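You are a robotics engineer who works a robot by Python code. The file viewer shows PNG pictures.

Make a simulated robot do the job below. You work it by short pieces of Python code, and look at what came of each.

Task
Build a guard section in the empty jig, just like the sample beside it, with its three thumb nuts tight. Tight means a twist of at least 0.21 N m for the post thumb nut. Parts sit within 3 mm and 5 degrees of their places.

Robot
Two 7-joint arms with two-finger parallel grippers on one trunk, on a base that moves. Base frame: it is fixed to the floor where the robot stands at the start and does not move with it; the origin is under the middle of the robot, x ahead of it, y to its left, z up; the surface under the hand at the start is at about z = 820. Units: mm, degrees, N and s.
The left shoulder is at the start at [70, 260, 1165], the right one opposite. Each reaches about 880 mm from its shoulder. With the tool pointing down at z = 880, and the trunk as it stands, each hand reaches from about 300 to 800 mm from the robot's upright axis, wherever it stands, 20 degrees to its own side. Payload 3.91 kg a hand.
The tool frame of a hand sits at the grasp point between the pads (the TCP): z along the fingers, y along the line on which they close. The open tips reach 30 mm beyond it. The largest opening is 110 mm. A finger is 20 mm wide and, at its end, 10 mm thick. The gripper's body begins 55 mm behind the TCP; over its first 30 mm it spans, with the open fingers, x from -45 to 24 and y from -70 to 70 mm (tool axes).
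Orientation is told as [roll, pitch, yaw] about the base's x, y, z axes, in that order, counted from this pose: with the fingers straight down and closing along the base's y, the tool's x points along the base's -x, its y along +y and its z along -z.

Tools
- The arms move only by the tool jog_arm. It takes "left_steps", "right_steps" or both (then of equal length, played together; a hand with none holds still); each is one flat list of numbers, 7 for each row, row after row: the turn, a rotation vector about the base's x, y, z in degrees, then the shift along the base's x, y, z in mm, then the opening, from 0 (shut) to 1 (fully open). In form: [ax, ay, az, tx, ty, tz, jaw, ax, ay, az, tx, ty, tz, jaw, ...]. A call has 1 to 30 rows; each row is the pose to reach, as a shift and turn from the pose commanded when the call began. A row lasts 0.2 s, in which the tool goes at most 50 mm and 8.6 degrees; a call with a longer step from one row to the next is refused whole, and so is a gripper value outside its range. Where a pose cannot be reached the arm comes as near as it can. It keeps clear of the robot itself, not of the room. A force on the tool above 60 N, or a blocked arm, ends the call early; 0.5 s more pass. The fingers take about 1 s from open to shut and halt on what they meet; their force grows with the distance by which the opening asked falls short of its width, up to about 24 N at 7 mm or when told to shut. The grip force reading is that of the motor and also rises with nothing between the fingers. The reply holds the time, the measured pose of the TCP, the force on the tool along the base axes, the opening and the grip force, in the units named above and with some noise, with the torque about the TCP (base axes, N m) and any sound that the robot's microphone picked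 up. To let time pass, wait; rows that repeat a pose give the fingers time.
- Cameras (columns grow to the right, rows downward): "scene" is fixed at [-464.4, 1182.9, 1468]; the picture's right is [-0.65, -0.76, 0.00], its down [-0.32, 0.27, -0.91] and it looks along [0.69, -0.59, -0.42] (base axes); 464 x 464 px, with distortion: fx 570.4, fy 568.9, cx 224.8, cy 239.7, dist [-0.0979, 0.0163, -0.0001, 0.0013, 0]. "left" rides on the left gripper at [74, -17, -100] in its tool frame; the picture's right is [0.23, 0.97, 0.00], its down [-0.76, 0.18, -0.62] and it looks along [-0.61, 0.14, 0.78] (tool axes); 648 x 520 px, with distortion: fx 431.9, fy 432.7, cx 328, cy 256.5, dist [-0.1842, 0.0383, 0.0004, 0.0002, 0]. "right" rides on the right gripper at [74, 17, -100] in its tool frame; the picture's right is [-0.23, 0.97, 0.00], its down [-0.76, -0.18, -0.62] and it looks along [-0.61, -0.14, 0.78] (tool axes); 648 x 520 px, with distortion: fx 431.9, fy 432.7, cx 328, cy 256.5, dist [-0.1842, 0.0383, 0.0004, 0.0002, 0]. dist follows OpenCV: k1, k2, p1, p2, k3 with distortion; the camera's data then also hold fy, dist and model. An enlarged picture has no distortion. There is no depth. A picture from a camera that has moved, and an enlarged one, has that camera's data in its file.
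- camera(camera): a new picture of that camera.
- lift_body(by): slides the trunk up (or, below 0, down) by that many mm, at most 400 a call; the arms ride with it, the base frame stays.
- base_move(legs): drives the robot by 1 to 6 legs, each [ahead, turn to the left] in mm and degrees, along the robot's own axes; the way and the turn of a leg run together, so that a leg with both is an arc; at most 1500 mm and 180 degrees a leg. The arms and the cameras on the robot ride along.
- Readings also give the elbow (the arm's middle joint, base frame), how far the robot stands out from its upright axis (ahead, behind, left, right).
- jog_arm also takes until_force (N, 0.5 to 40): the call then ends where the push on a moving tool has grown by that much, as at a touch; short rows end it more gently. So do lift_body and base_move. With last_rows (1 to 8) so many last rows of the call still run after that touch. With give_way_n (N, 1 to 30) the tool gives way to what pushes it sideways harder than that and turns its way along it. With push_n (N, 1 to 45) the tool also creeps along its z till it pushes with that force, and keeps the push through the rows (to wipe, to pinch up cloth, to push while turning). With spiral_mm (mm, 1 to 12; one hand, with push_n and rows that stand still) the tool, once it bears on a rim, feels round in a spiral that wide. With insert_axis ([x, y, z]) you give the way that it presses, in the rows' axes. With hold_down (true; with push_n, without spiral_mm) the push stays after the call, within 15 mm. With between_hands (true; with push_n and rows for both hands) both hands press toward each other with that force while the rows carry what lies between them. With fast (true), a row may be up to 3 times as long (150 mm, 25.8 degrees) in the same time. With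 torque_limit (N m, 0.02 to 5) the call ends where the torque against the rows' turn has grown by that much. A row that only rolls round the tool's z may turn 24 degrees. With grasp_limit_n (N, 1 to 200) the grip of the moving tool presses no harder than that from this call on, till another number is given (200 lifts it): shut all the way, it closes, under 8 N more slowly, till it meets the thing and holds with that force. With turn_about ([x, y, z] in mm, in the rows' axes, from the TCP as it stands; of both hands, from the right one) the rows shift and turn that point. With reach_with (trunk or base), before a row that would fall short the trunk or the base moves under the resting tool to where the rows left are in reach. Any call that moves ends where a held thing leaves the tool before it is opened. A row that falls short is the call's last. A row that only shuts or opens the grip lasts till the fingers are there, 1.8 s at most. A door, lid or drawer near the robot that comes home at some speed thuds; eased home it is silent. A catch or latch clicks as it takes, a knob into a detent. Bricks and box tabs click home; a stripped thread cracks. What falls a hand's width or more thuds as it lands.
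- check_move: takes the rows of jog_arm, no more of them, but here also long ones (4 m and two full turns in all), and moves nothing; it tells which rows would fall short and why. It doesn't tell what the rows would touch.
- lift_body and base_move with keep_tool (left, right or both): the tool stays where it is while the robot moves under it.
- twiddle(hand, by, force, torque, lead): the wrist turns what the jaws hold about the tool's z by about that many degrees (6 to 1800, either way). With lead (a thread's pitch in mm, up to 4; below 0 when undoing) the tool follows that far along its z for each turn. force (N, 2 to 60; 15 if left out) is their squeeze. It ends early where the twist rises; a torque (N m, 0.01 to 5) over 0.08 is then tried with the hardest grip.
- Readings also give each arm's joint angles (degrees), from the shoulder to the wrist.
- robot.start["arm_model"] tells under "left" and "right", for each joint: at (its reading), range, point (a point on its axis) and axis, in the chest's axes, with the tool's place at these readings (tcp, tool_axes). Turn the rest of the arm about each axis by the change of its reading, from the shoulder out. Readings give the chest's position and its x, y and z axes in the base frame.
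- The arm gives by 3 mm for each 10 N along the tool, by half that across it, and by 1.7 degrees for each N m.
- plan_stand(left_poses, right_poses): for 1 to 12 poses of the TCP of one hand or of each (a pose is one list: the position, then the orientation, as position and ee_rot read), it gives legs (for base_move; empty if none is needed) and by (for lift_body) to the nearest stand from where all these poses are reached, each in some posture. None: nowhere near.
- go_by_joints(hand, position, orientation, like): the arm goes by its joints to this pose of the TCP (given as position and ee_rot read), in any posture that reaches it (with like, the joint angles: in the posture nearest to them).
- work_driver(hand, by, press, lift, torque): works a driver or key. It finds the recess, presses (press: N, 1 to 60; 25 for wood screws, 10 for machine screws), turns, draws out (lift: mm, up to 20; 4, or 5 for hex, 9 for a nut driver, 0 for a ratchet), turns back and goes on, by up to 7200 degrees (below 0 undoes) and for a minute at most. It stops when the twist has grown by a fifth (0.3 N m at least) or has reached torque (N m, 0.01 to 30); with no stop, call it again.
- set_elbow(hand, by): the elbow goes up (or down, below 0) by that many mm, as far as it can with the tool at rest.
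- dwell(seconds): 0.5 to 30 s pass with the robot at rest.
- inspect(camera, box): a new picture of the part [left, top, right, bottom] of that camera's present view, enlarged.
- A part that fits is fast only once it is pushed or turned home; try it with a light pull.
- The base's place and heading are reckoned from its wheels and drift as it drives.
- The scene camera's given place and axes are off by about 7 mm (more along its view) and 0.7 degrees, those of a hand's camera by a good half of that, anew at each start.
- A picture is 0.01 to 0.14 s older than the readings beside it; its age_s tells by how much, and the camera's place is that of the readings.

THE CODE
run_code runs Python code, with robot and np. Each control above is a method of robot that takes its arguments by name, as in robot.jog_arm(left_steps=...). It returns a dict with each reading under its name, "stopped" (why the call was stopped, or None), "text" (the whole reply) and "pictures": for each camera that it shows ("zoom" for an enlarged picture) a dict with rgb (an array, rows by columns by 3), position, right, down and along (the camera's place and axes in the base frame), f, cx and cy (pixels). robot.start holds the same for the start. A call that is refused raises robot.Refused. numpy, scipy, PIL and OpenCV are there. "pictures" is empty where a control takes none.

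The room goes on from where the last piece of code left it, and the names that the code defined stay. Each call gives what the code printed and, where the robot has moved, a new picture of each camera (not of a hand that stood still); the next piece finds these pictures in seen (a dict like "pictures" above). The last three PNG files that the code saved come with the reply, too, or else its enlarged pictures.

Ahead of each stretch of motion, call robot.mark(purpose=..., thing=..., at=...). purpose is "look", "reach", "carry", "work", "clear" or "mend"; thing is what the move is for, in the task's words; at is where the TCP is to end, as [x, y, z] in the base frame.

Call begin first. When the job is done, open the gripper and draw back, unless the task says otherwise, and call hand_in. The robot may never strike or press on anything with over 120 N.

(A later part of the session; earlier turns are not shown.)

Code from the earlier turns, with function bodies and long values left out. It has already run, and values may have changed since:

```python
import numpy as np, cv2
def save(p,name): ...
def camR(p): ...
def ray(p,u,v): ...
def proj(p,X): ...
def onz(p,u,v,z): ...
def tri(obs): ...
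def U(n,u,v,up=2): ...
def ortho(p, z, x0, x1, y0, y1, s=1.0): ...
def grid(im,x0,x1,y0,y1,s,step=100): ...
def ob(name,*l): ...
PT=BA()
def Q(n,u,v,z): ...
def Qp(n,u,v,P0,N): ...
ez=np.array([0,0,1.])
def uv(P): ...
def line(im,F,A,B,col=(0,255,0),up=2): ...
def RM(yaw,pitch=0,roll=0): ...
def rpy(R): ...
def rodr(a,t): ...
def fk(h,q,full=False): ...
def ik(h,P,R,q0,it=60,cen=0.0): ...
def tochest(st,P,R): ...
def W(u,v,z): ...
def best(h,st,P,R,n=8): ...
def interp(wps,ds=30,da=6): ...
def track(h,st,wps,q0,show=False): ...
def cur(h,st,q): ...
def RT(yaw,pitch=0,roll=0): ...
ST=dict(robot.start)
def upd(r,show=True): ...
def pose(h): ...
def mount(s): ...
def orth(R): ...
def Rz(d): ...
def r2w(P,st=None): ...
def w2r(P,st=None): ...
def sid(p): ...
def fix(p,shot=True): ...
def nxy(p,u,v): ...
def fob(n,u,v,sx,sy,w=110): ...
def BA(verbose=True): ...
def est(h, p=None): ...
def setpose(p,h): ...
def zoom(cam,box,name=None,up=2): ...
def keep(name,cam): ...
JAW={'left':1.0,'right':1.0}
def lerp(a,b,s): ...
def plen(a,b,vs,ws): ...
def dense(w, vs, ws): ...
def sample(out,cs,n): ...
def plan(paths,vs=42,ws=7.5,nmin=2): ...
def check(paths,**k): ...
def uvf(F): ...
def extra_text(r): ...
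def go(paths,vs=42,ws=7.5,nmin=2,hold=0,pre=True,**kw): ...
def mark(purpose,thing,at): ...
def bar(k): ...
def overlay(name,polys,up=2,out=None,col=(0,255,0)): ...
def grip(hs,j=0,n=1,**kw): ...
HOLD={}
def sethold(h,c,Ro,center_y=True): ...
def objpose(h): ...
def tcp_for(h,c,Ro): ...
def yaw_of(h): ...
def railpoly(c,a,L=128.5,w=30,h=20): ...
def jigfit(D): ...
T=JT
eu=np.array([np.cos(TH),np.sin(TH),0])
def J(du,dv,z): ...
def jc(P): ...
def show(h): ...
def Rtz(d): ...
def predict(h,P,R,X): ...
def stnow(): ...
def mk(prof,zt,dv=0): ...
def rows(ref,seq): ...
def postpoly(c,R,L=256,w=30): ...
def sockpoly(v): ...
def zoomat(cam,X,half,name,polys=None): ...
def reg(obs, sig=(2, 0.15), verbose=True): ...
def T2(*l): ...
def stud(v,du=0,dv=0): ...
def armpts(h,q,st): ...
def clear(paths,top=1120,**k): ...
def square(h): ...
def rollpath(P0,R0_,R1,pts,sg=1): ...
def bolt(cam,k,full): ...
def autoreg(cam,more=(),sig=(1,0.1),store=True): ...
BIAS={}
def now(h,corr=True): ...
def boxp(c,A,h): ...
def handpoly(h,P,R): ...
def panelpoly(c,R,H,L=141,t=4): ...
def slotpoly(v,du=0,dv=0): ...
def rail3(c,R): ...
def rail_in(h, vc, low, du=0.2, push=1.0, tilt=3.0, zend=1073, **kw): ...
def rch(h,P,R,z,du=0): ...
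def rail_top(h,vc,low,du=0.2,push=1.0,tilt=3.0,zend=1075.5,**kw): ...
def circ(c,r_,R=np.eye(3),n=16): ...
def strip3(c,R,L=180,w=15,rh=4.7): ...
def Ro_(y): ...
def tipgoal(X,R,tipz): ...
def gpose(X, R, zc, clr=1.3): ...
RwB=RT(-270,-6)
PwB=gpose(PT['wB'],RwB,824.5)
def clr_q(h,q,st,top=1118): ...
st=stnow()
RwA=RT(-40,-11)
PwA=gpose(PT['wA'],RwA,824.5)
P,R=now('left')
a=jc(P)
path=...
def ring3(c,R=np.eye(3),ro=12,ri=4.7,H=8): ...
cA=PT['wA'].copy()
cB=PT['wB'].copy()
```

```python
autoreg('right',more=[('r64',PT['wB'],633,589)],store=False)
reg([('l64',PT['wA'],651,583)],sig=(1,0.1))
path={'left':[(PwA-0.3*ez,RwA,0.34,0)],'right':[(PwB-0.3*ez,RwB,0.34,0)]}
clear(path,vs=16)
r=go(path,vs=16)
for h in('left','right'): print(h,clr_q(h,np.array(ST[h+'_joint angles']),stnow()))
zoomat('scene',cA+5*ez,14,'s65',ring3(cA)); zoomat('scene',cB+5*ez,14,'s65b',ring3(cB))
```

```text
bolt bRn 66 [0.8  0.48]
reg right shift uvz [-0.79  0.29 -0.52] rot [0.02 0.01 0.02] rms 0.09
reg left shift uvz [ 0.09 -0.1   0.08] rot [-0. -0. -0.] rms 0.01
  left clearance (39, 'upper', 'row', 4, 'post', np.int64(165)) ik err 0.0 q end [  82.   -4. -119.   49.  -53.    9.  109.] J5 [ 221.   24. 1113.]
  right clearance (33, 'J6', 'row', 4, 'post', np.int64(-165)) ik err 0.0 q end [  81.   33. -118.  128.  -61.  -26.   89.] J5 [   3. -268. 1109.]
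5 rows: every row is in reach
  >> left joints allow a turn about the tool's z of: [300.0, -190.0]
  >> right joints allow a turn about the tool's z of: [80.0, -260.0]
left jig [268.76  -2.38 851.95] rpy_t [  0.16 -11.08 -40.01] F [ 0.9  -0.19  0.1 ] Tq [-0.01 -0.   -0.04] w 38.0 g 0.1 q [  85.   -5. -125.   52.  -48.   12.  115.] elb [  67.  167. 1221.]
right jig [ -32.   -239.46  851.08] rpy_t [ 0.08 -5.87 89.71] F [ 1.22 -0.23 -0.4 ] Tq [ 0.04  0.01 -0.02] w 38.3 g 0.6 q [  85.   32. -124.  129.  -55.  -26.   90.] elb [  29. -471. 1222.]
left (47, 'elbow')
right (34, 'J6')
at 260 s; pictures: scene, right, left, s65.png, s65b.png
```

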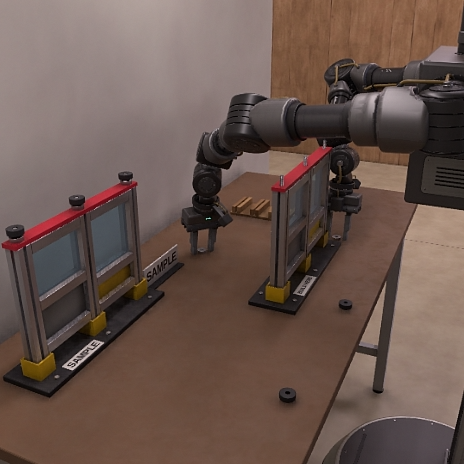

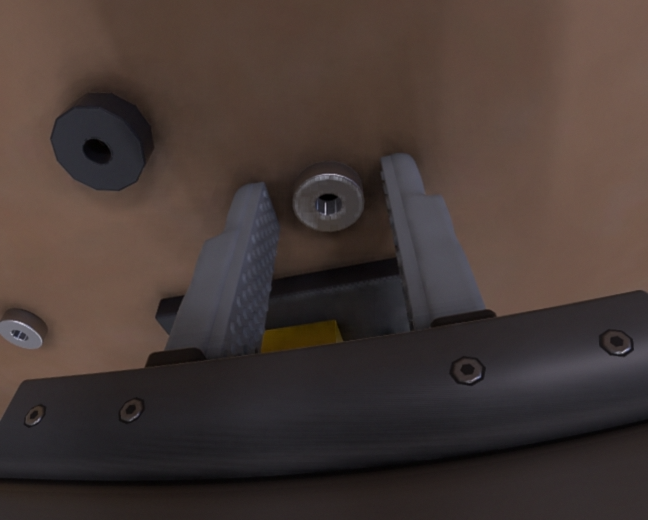

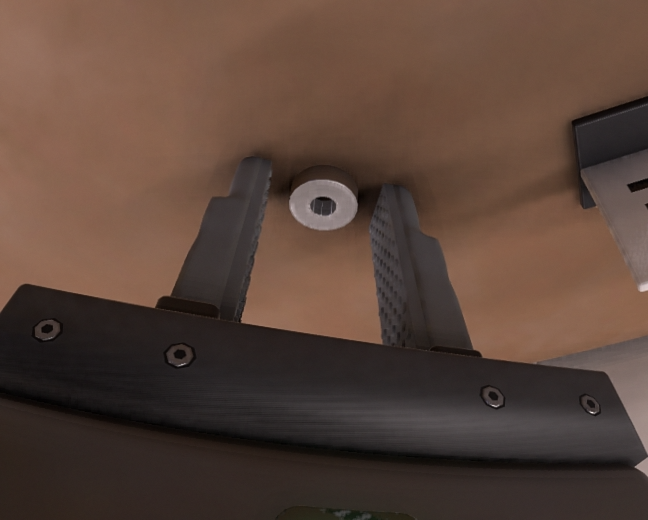

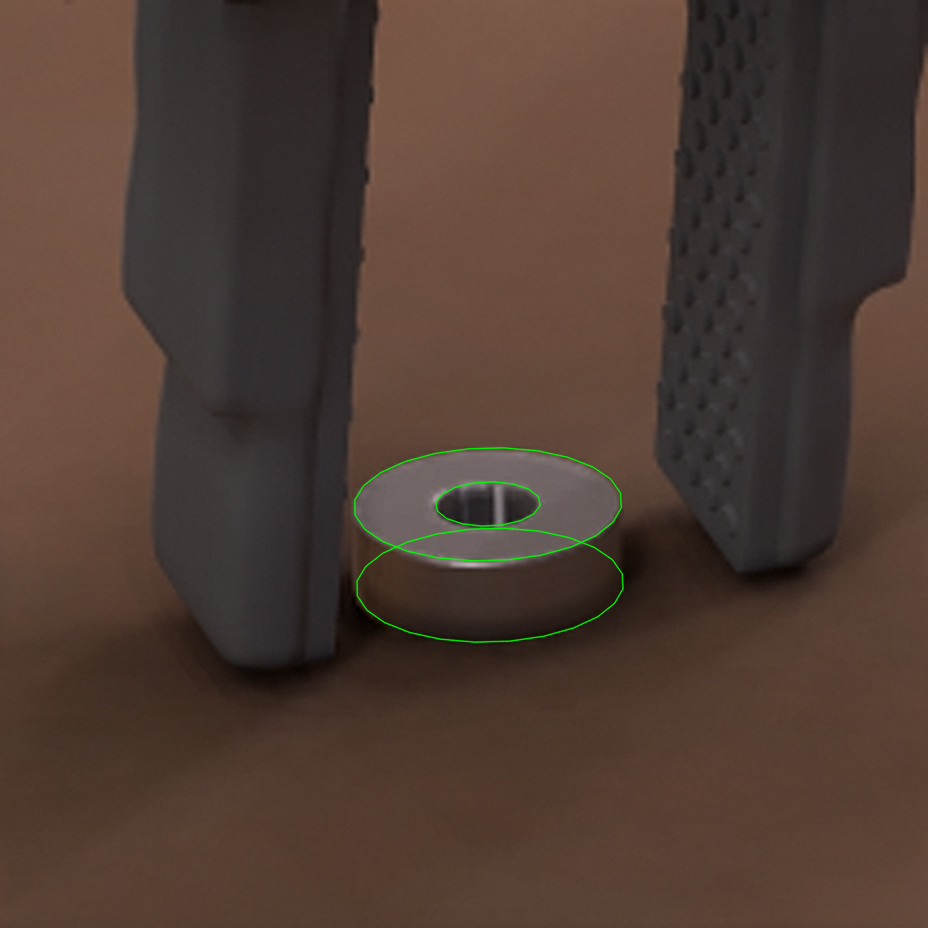

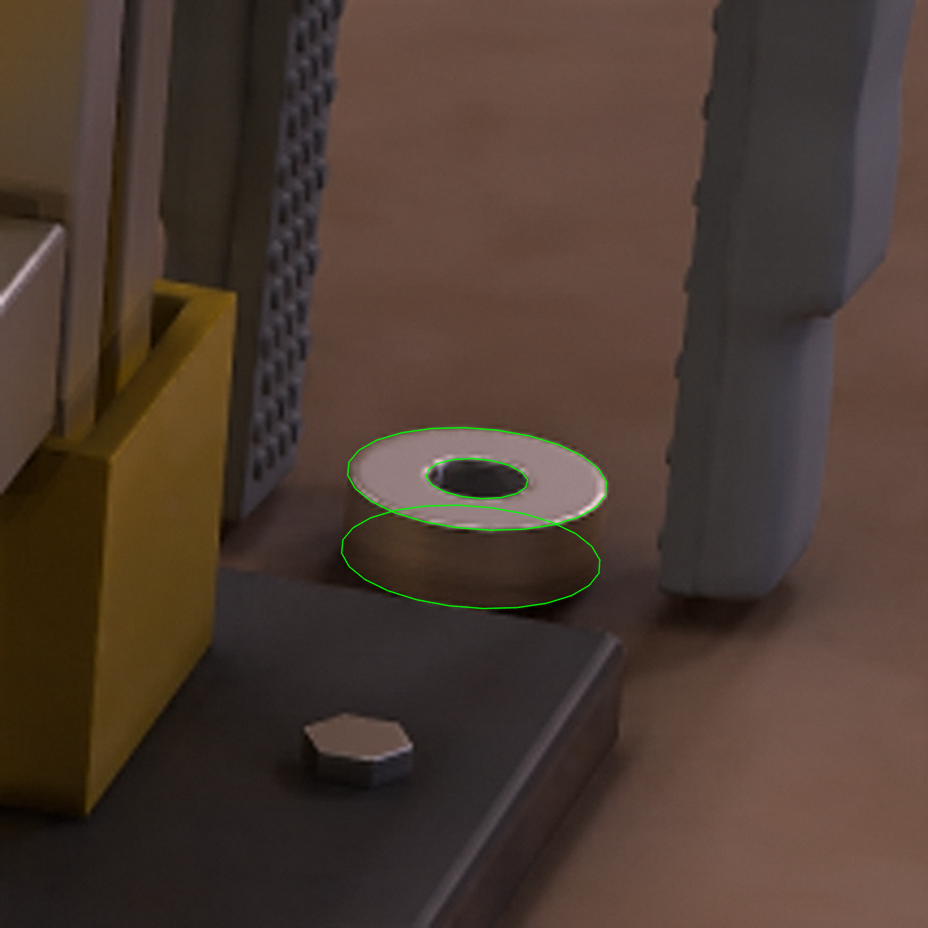

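```python
r=grip(['left','right'],0)
sethold('left',cA,np.eye(3)); sethold('right',cB,np.eye(3))
def tcp_ring(h,c,yaw):
    # keep the ring level; the hand's table-frame yaw as given
    t,M=HOLD[h]; R=M.T; y0=rpy(Rz(-T)@R)[2]; R=Rz(yaw-y0)@R; return np.array(c,float)-R@t,R
ok=all(22<ST[h+'_width']<25 for h in('left','right'))
if ok:
    PhL,RhL=tcp_ring('left',J(0.2,160.3,1148),-108); PhR,RhR=tcp_ring('right',J(0,-160.3,1150),-270); print(jc(PhL),rpy(Rz(-T)@RhL),jc(PhR),rpy(Rz(-T)@RhR))
    mark('carry','spacers',PhL)
    r=go({h:[(now(h)[0]+22*ez,now(h)[1],0,0)] for h in('left','right')},vs=8)
    if all(22<ST[h+'_width']<25 for h in('left','right')):
        path={'left':[tcp_ring('left',J(255,10,930),-45)+(0,50),tcp_ring('left',J(110,135,1160),-95)+(0,60),(PhL,RhL,0,0)],
              'right':[tcp_ring('right',J(-5,-258,930),-270)+(0,50),tcp_ring('right',J(20,-250,1158),-270)+(0,45),(PhR,RhR,0,0)]}
        clear(path,vs=30)
        r=go(path,vs=30)
        for h,v in(('left',160),('right',-160)):
            autoreg(h); c,R=objpose(h); print(jc(c))
            zoomat(h,J(0,v,1136),75,h[0]+'66',ring3(c,R)+circ(J(0,v,1118),3))
        zoomat('scene',J(0,0,1130),48,'s66',ring3(*objpose('left'))+ring3(*objpose('right'))+circ(J(0,160,1118),3)+circ(J(0,-160,1118),3))
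```

```text
>> left joints allow a turn about the tool's z of: [300.0, -190.0]
  >> right joints allow a turn about the tool's z of: [80.0, -260.0]
left jig [269.03  -2.45 852.37] rpy_t [  0.18 -11.12 -40.06] F [ 0.24 -0.44 -0.3 ] Tq [-0.01  0.    0.  ] w 22.8 g 24.3 q [  85.   -5. -125.   52.  -48.   12.  115.] elb [  65.  170. 1219.]
right jig [ -31.84 -239.42  850.79] rpy_t [ 0.14 -5.88 89.71] F [-0.48  0.88 -0.1 ] Tq [-0.01 -0.02  0.02] w 22.6 g 24.2 q [  85.   32. -124.  129.  -55.  -26.   89.] elb [  29. -471. 1222.]
left object in tool [-0.91  0.   29.61]
right object in tool [ 0.21  0.   27.41]
[   2.15  166.62 1176.88] [   0.18  -11.12 -108.  ] [   0.06 -162.89 1177.29] [ 0.14 -5.88 90.  ]
5 rows: every row is in reach
  >> left joints allow a turn about the tool's z of: [300.0, -190.0]
  >> right joints allow a turn about the tool's z of: [80.0, -260.0]
left jig [268.98  -2.75 874.21] rpy_t [  0.15 -11.12 -40.05] F [-0.04 -0.09 -0.8 ] Tq [-0.02  0.05  0.01] w 22.8 g 23.7 q [  88.   -4. -124.   55.  -50.   11.  116.] elb [  67.  178. 1239.]
right jig [ -32.04 -239.17  873.94] rpy_t [ 0.17 -5.93 89.7 ] F [-0.44 -0.24 -0.6 ] Tq [0.01 0.02 0.  ] w 22.6 g 23.7 q [  89.   31. -125.  132.  -56.  -24.   93.] elb [  33. -469. 1246.]
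  left clearance (66, 'upper', 'row', 0, 'post', np.int64(165)) ik err 0.0 q end [ 130.   41. -105.  134.  -65.   32.   81.] J5 [ -24.  220. 1429.]
  right clearance (34, 'J6', 'row', 0, 'post', np.int64(-165)) ik err 0.0 q end [ 130.   25. -102.  133.  -63.   28.  112.] J5 [ -33. -203. 1433.]
19 rows: every row is in reach
  >> left joints allow a turn about the tool's z of: [250.0, -90.0]
  >> right joints allow a turn about the tool's z of: [60.0, -280.0]
left jig [   2.85  166.38 1177.38] rpy_t [   0.22  -11.06 -107.96] F [ 0.8   0.29 -0.9 ] Tq [ 0.01 -0.04 -0.02] w 22.8 g 24.2 q [ 135.   39. -114.  134.  -58.   32.   81.] elb [ -78.  442. 1482.]
right jig [   1.04 -163.91 1177.86] rpy_t [ 0.22 -6.01 90.16] F [-0.36  0.17 -0.2 ] Tq [0.02 0.01 0.03] w 22.6 g 24.1 q [ 131.   25. -104.  133.  -61.   28.  112.] elb [ -30. -432. 1496.]
  bolt bMf 63 [ 1.2  -0.35]
reg left shift uvz [-0.65  0.12 -0.11] rot [ 0.01 -0.05 -0.02] rms 0.02
[   0.13  160.24 1148.38]
  bolt bRf 60 [-0.41  0.37]
  bolt bMn 64 [-0.82  0.63]
reg right shift uvz [ 0.3  -0.05 -0.53] rot [ 0.02 -0.05  0.01] rms 0.07
[   1.35 -161.37 1150.03]
at 267 s; pictures: scene, right, left, l66.png, r66.png, s66.png
```

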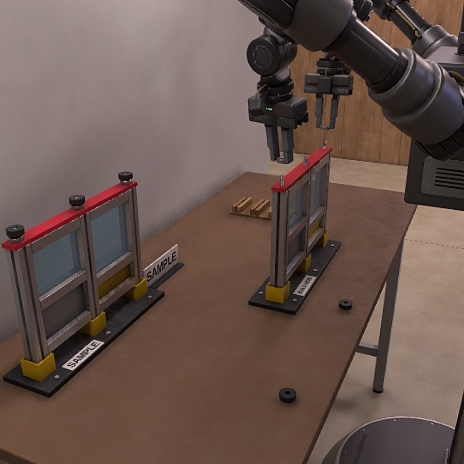

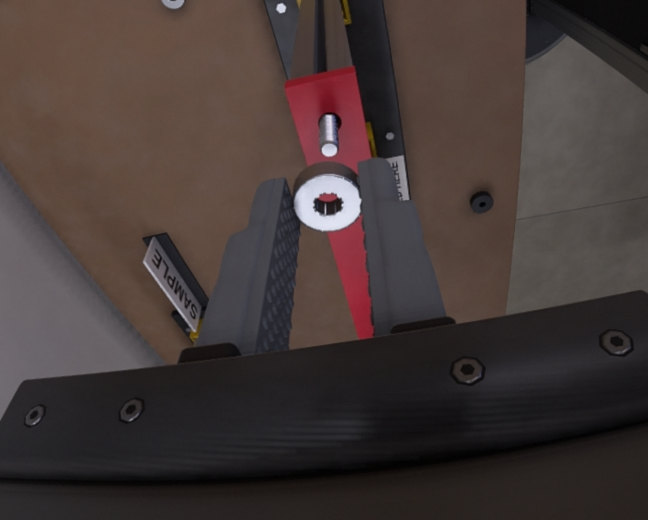

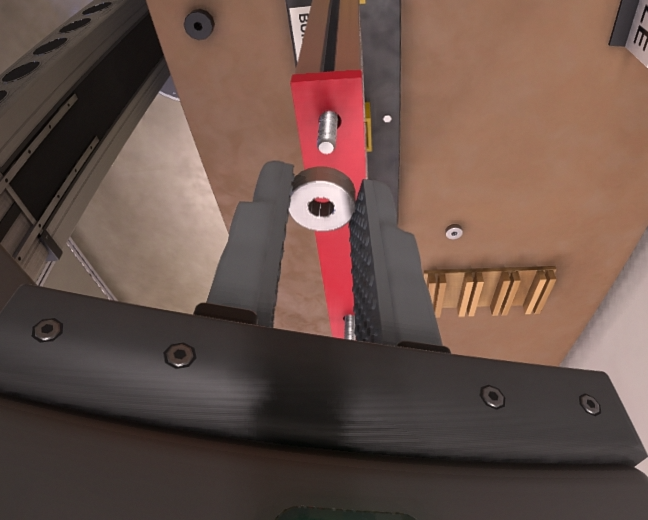

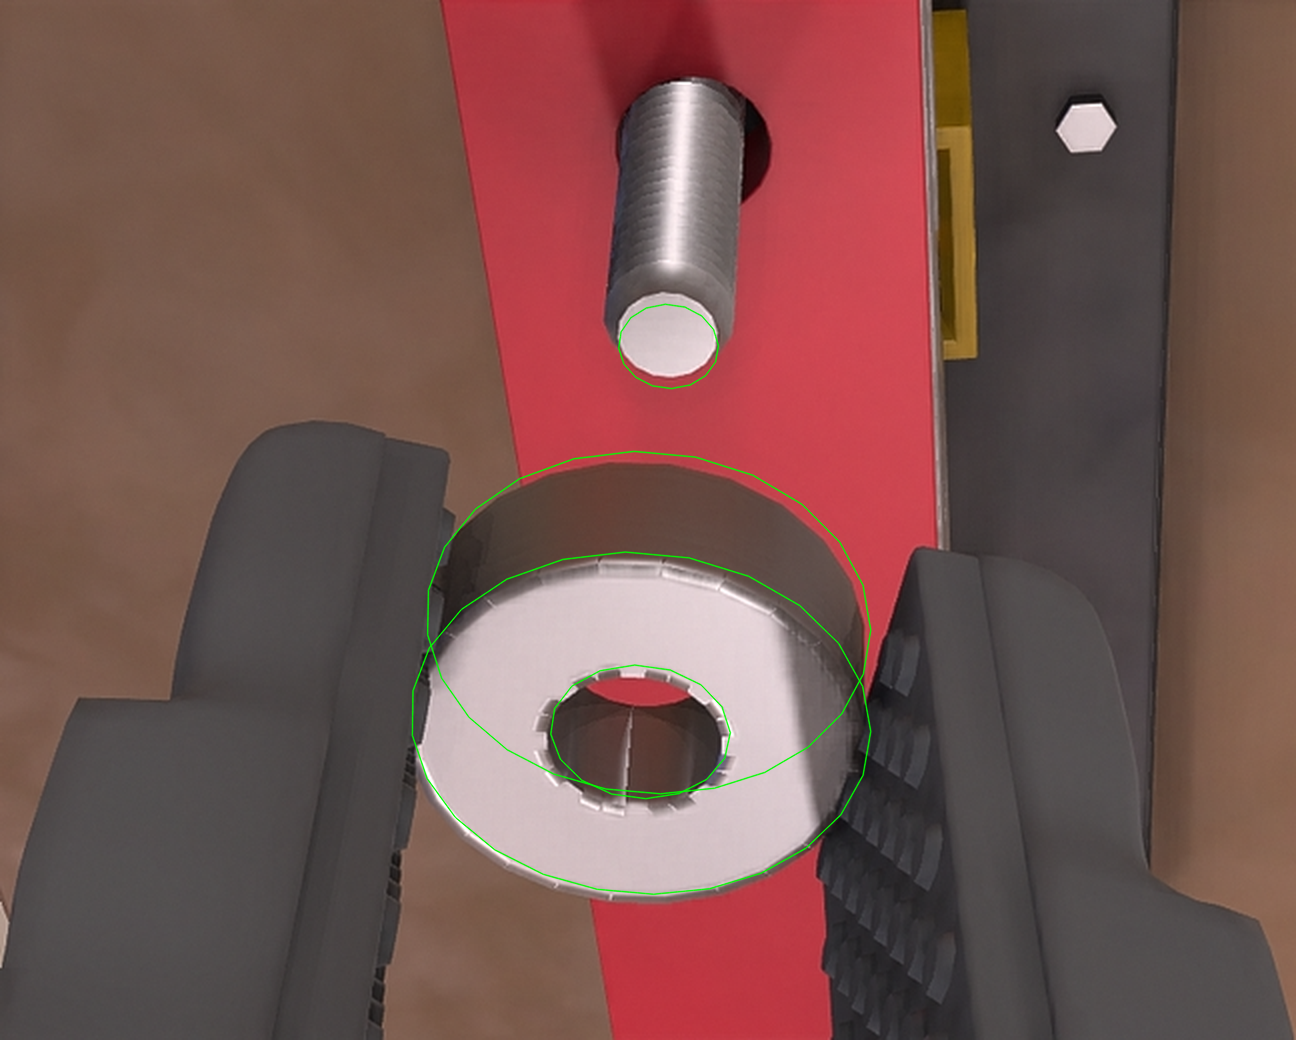

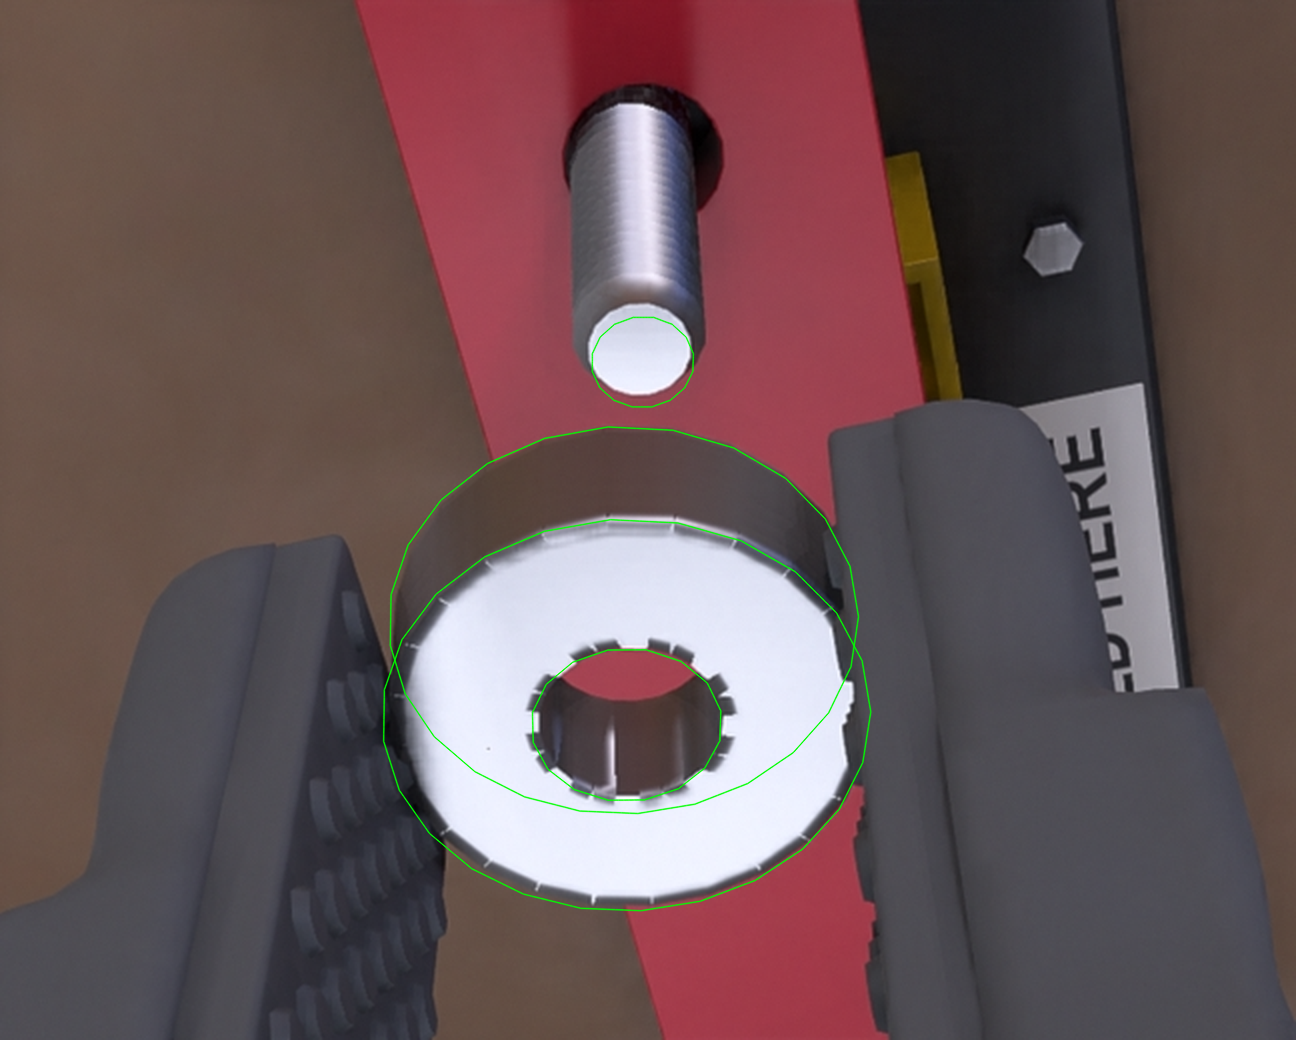

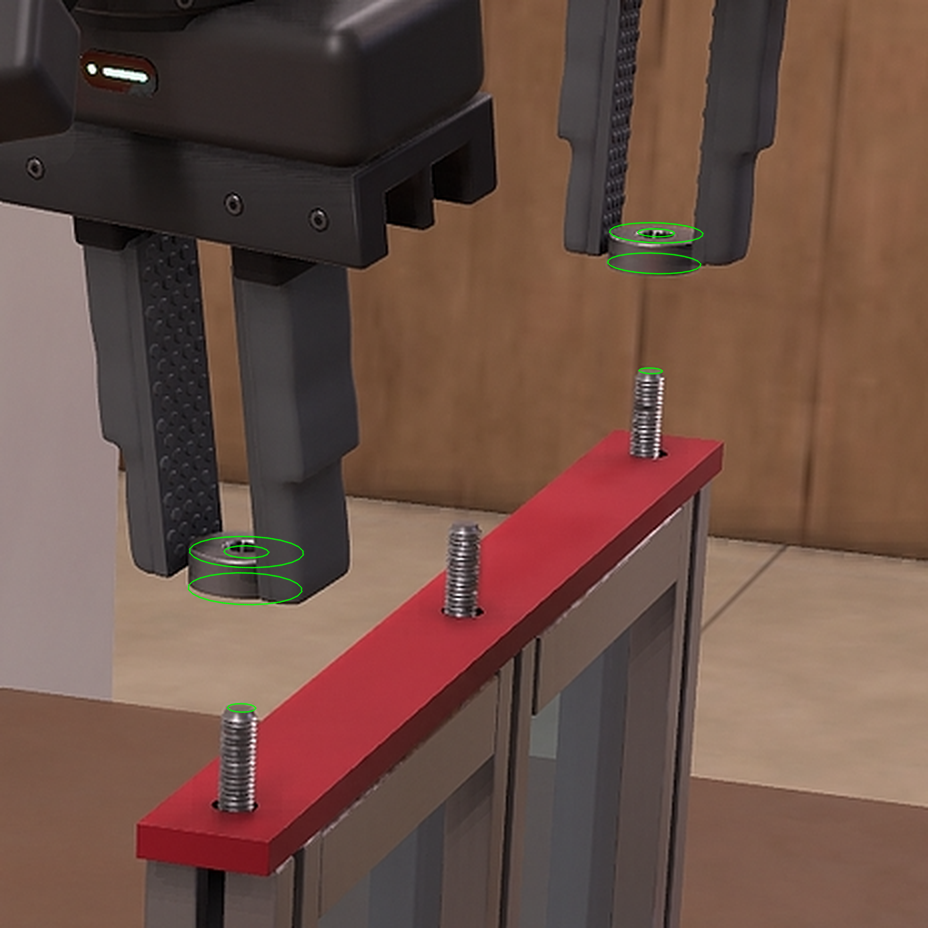

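```python
XL,e1=T2(('l66',635,739),('s66',241,547)); SL,e2=T2(('l66',668,335),('s66',239,709))
XR,e3=T2(('r66',631,721),('s66',654,234)); SR,e4=T2(('r66',640,349),('s66',649,372))
print(jc(XL),e1,jc(SL),e2,jc(XR),e3,jc(SR),e4)
print(jc(Q('l66',668,335,1117.8)),jc(Q('r66',640,349,1117.8)))
sethold('left',XL-4*ez,objpose('left')[1],False); sethold('right',XR-4*ez,objpose('right')[1],False)
def atz(X,z): Y=np.array(X,float); Y[2]=z; return Y
path={'left':[tcp_ring('left',atz(SL,1132),-108)+(0,3),tcp_ring('left',atz(SL,1099.5),-108)+(0,0)],
      'right':[tcp_ring('right',atz(SR,1132),-270)+(0,3),tcp_ring('right',atz(SR,1099.5),-270)+(0,0)]}
mark('work','spacers',path['left'][-1][0])
r=go(path,vs=3.5,ws=1.5,until_force=4); print(r['stopped'])
for h,v in(('left',160),('right',-160)):
    c,R=objpose(h); print(jc(c))
    zoomat(h,J(0,v,1106),75,h[0]+'67',ring3(c,R)+circ(J(0,v,1118),3))
zoomat('scene',J(0,0,1110),48,'s67',ring3(J(0,160,1100))+ring3(J(0,-160,1100)))
```

```text
[   0.42  161.55 1153.85] [0.43, 0.43] [   0.13  160.77 1117.87] [0.07, 0.07] [   1.42 -161.14 1153.52] [0.3, 0.3] [   0.2  -160.45 1117.38] [0.2, 0.2]
[   0.06  160.67 1117.8 ] [  -0.04 -160.76 1117.8 ]
left object in tool [ 0.1  -0.12 27.9 ]
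right object in tool [ 0.03 -0.07 27.94]
17 rows: every row is in reach
  >> left joints allow a turn about the tool's z of: [250.0, -90.0]
  >> right joints allow a turn about the tool's z of: [50.0, -280.0]
left jig [   0.88  166.48 1127.58] rpy_t [   0.14  -11.09 -107.96] F [-0.01  0.22  3.3 ] Tq [-0.04  0.02 -0.01] w 22.8 g 23.7 q [ 128.   38. -115.  136.  -57.   22.   81.] elb [ -53.  439. 1456.]
right jig [   1.41 -163.51 1127.43] rpy_t [ 0.15 -6.05 90.16] F [-0.15  0.4  -0.9 ] Tq [0.02 0.04 0.  ] w 22.6 g 23.9 q [ 125.   24. -107.  135.  -60.   19.  113.] elb [  -6. -420. 1468.]
None
[  -0.8   161.48 1100.17]
[   1.4  -160.6  1099.65]
at 271 s; pictures: scene, right, left, l67.png, r67.png, s67.png
```

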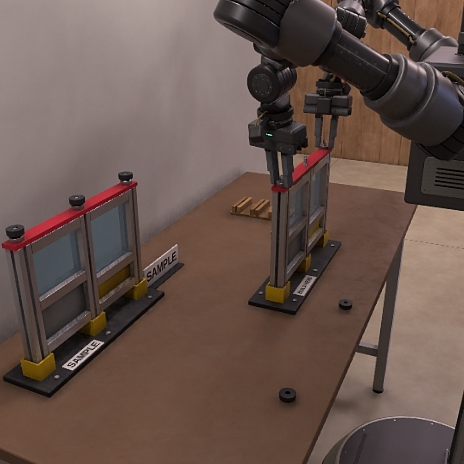

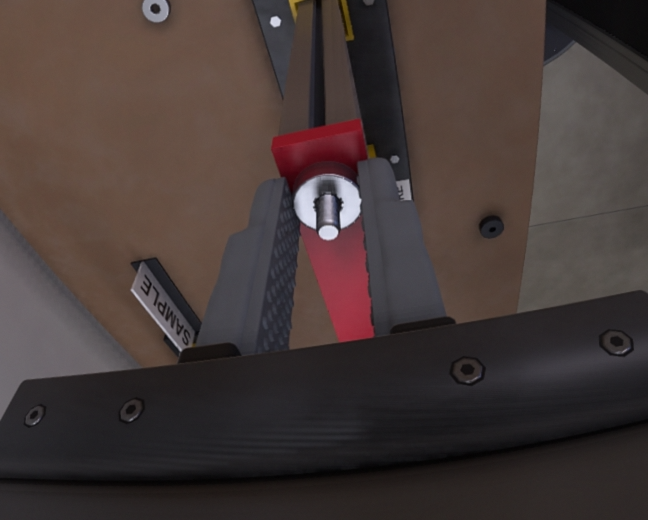

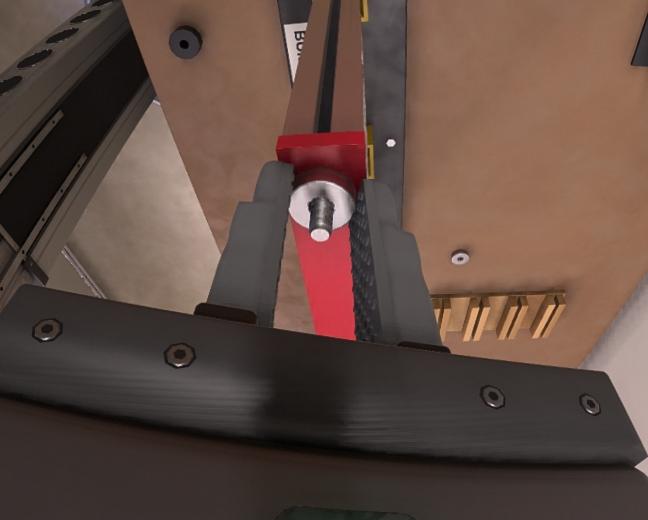

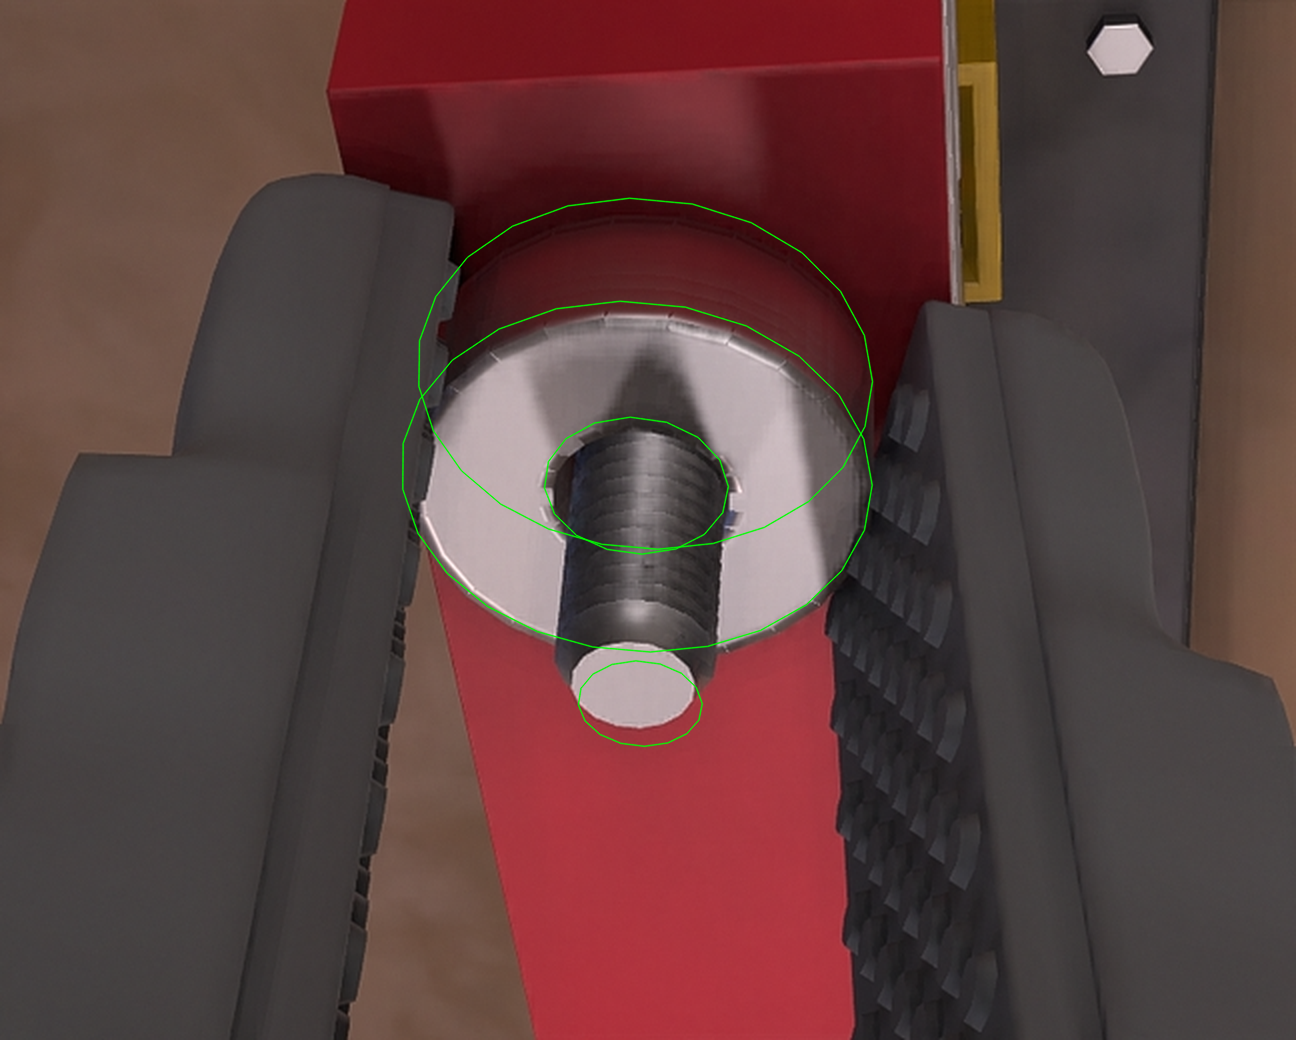

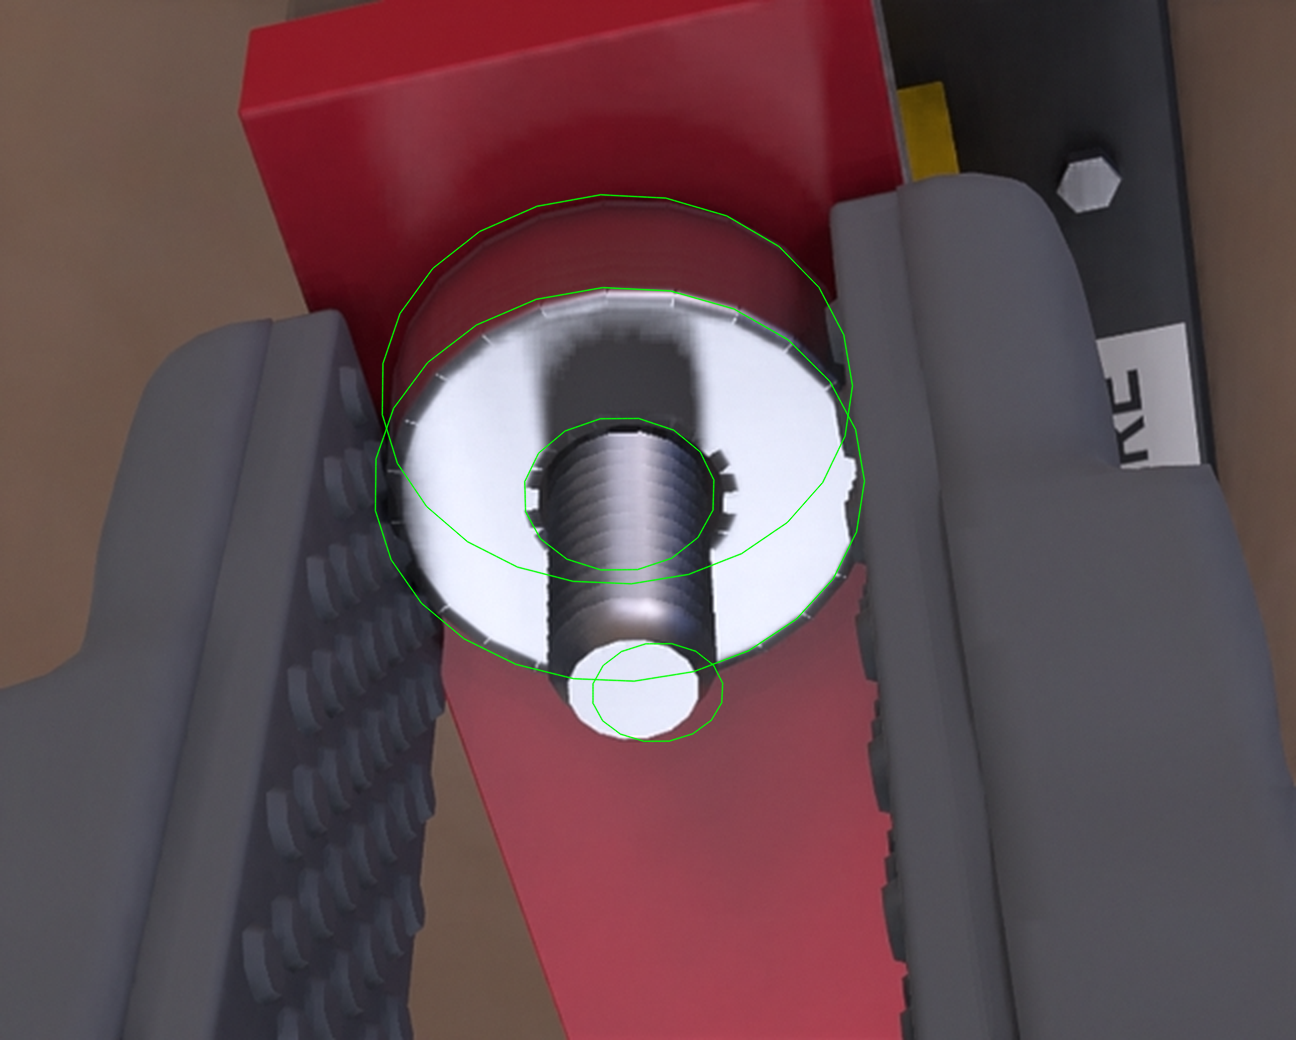

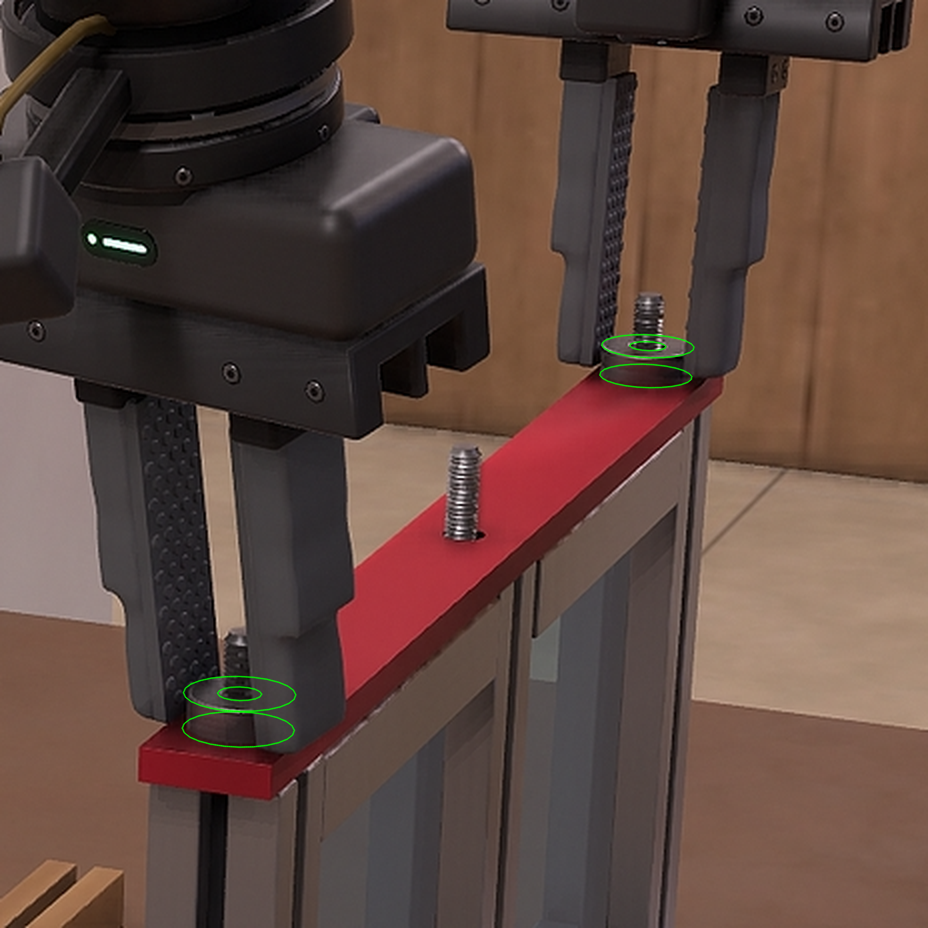

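```python
mark('clear','spacers',now('left')[0]+80*ez)
r=grip(['left','right'],0.38)
r=upd(robot.lift_body(by=80)); extra_text(r); show('left'); show('right'); print(ST['chest position'],ST['robot x, y, heading'])
BIAS.clear()
zoomat('scene',PT['nz'],16,'s68',[PT['nz']]); zoomat('scene',PT['nk'],13,'s68k',[PT['nk']])
zoomat('scene',J(0,0,1110),48,'s68f',ring3(J(0,160,1100))+ring3(J(0,-160,1100)))
```

```text
>> left joints allow a turn about the tool's z of: [250.0, -90.0]
  >> right joints allow a turn about the tool's z of: [50.0, -280.0]
left jig [   1.03  166.04 1126.62] rpy_t [   0.21  -11.1  -108.03] F [-0.27 -0.1   0.2 ] Tq [ 0.    0.   -0.02] w 41.6 g 0.1 q [ 128.   38. -115.  136.  -57.   22.   81.] elb [ -51.  439. 1454.]
right jig [   0.9  -163.78 1127.46] rpy_t [ 0.19 -5.95 89.69] F [-0.34 -0.5   0.3 ] Tq [-0.02 -0.01  0.02] w 42.2 g 0.2 q [ 125.   24. -107.  135.  -60.   19.  114.] elb [  -6. -420. 1468.]
left jig [   0.74  166.52 1205.54] rpy_t [   0.12  -11.12 -108.02] F [ 0.11 -0.71  0.5 ] Tq [ 0.01 -0.05  0.  ] w 41.6 g 0.1 q [ 129.   38. -116.  136.  -56.   22.   81.] elb [ -54.  440. 1536.]
right jig [   1.36 -163.45 1207.4 ] rpy_t [ 0.22 -5.93 89.71] F [0.48 0.33 0.3 ] Tq [0.02 0.04 0.01] w 42.2 g 0.1 q [ 125.   24. -107.  135.  -59.   19.  114.] elb [  -7. -418. 1545.]
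[58.0, 26.4, 1348.3] [57.4, 23.3, 25.1]
at 273 s; pictures: scene, right, left, s68.png, s68k.png, s68f.png
```

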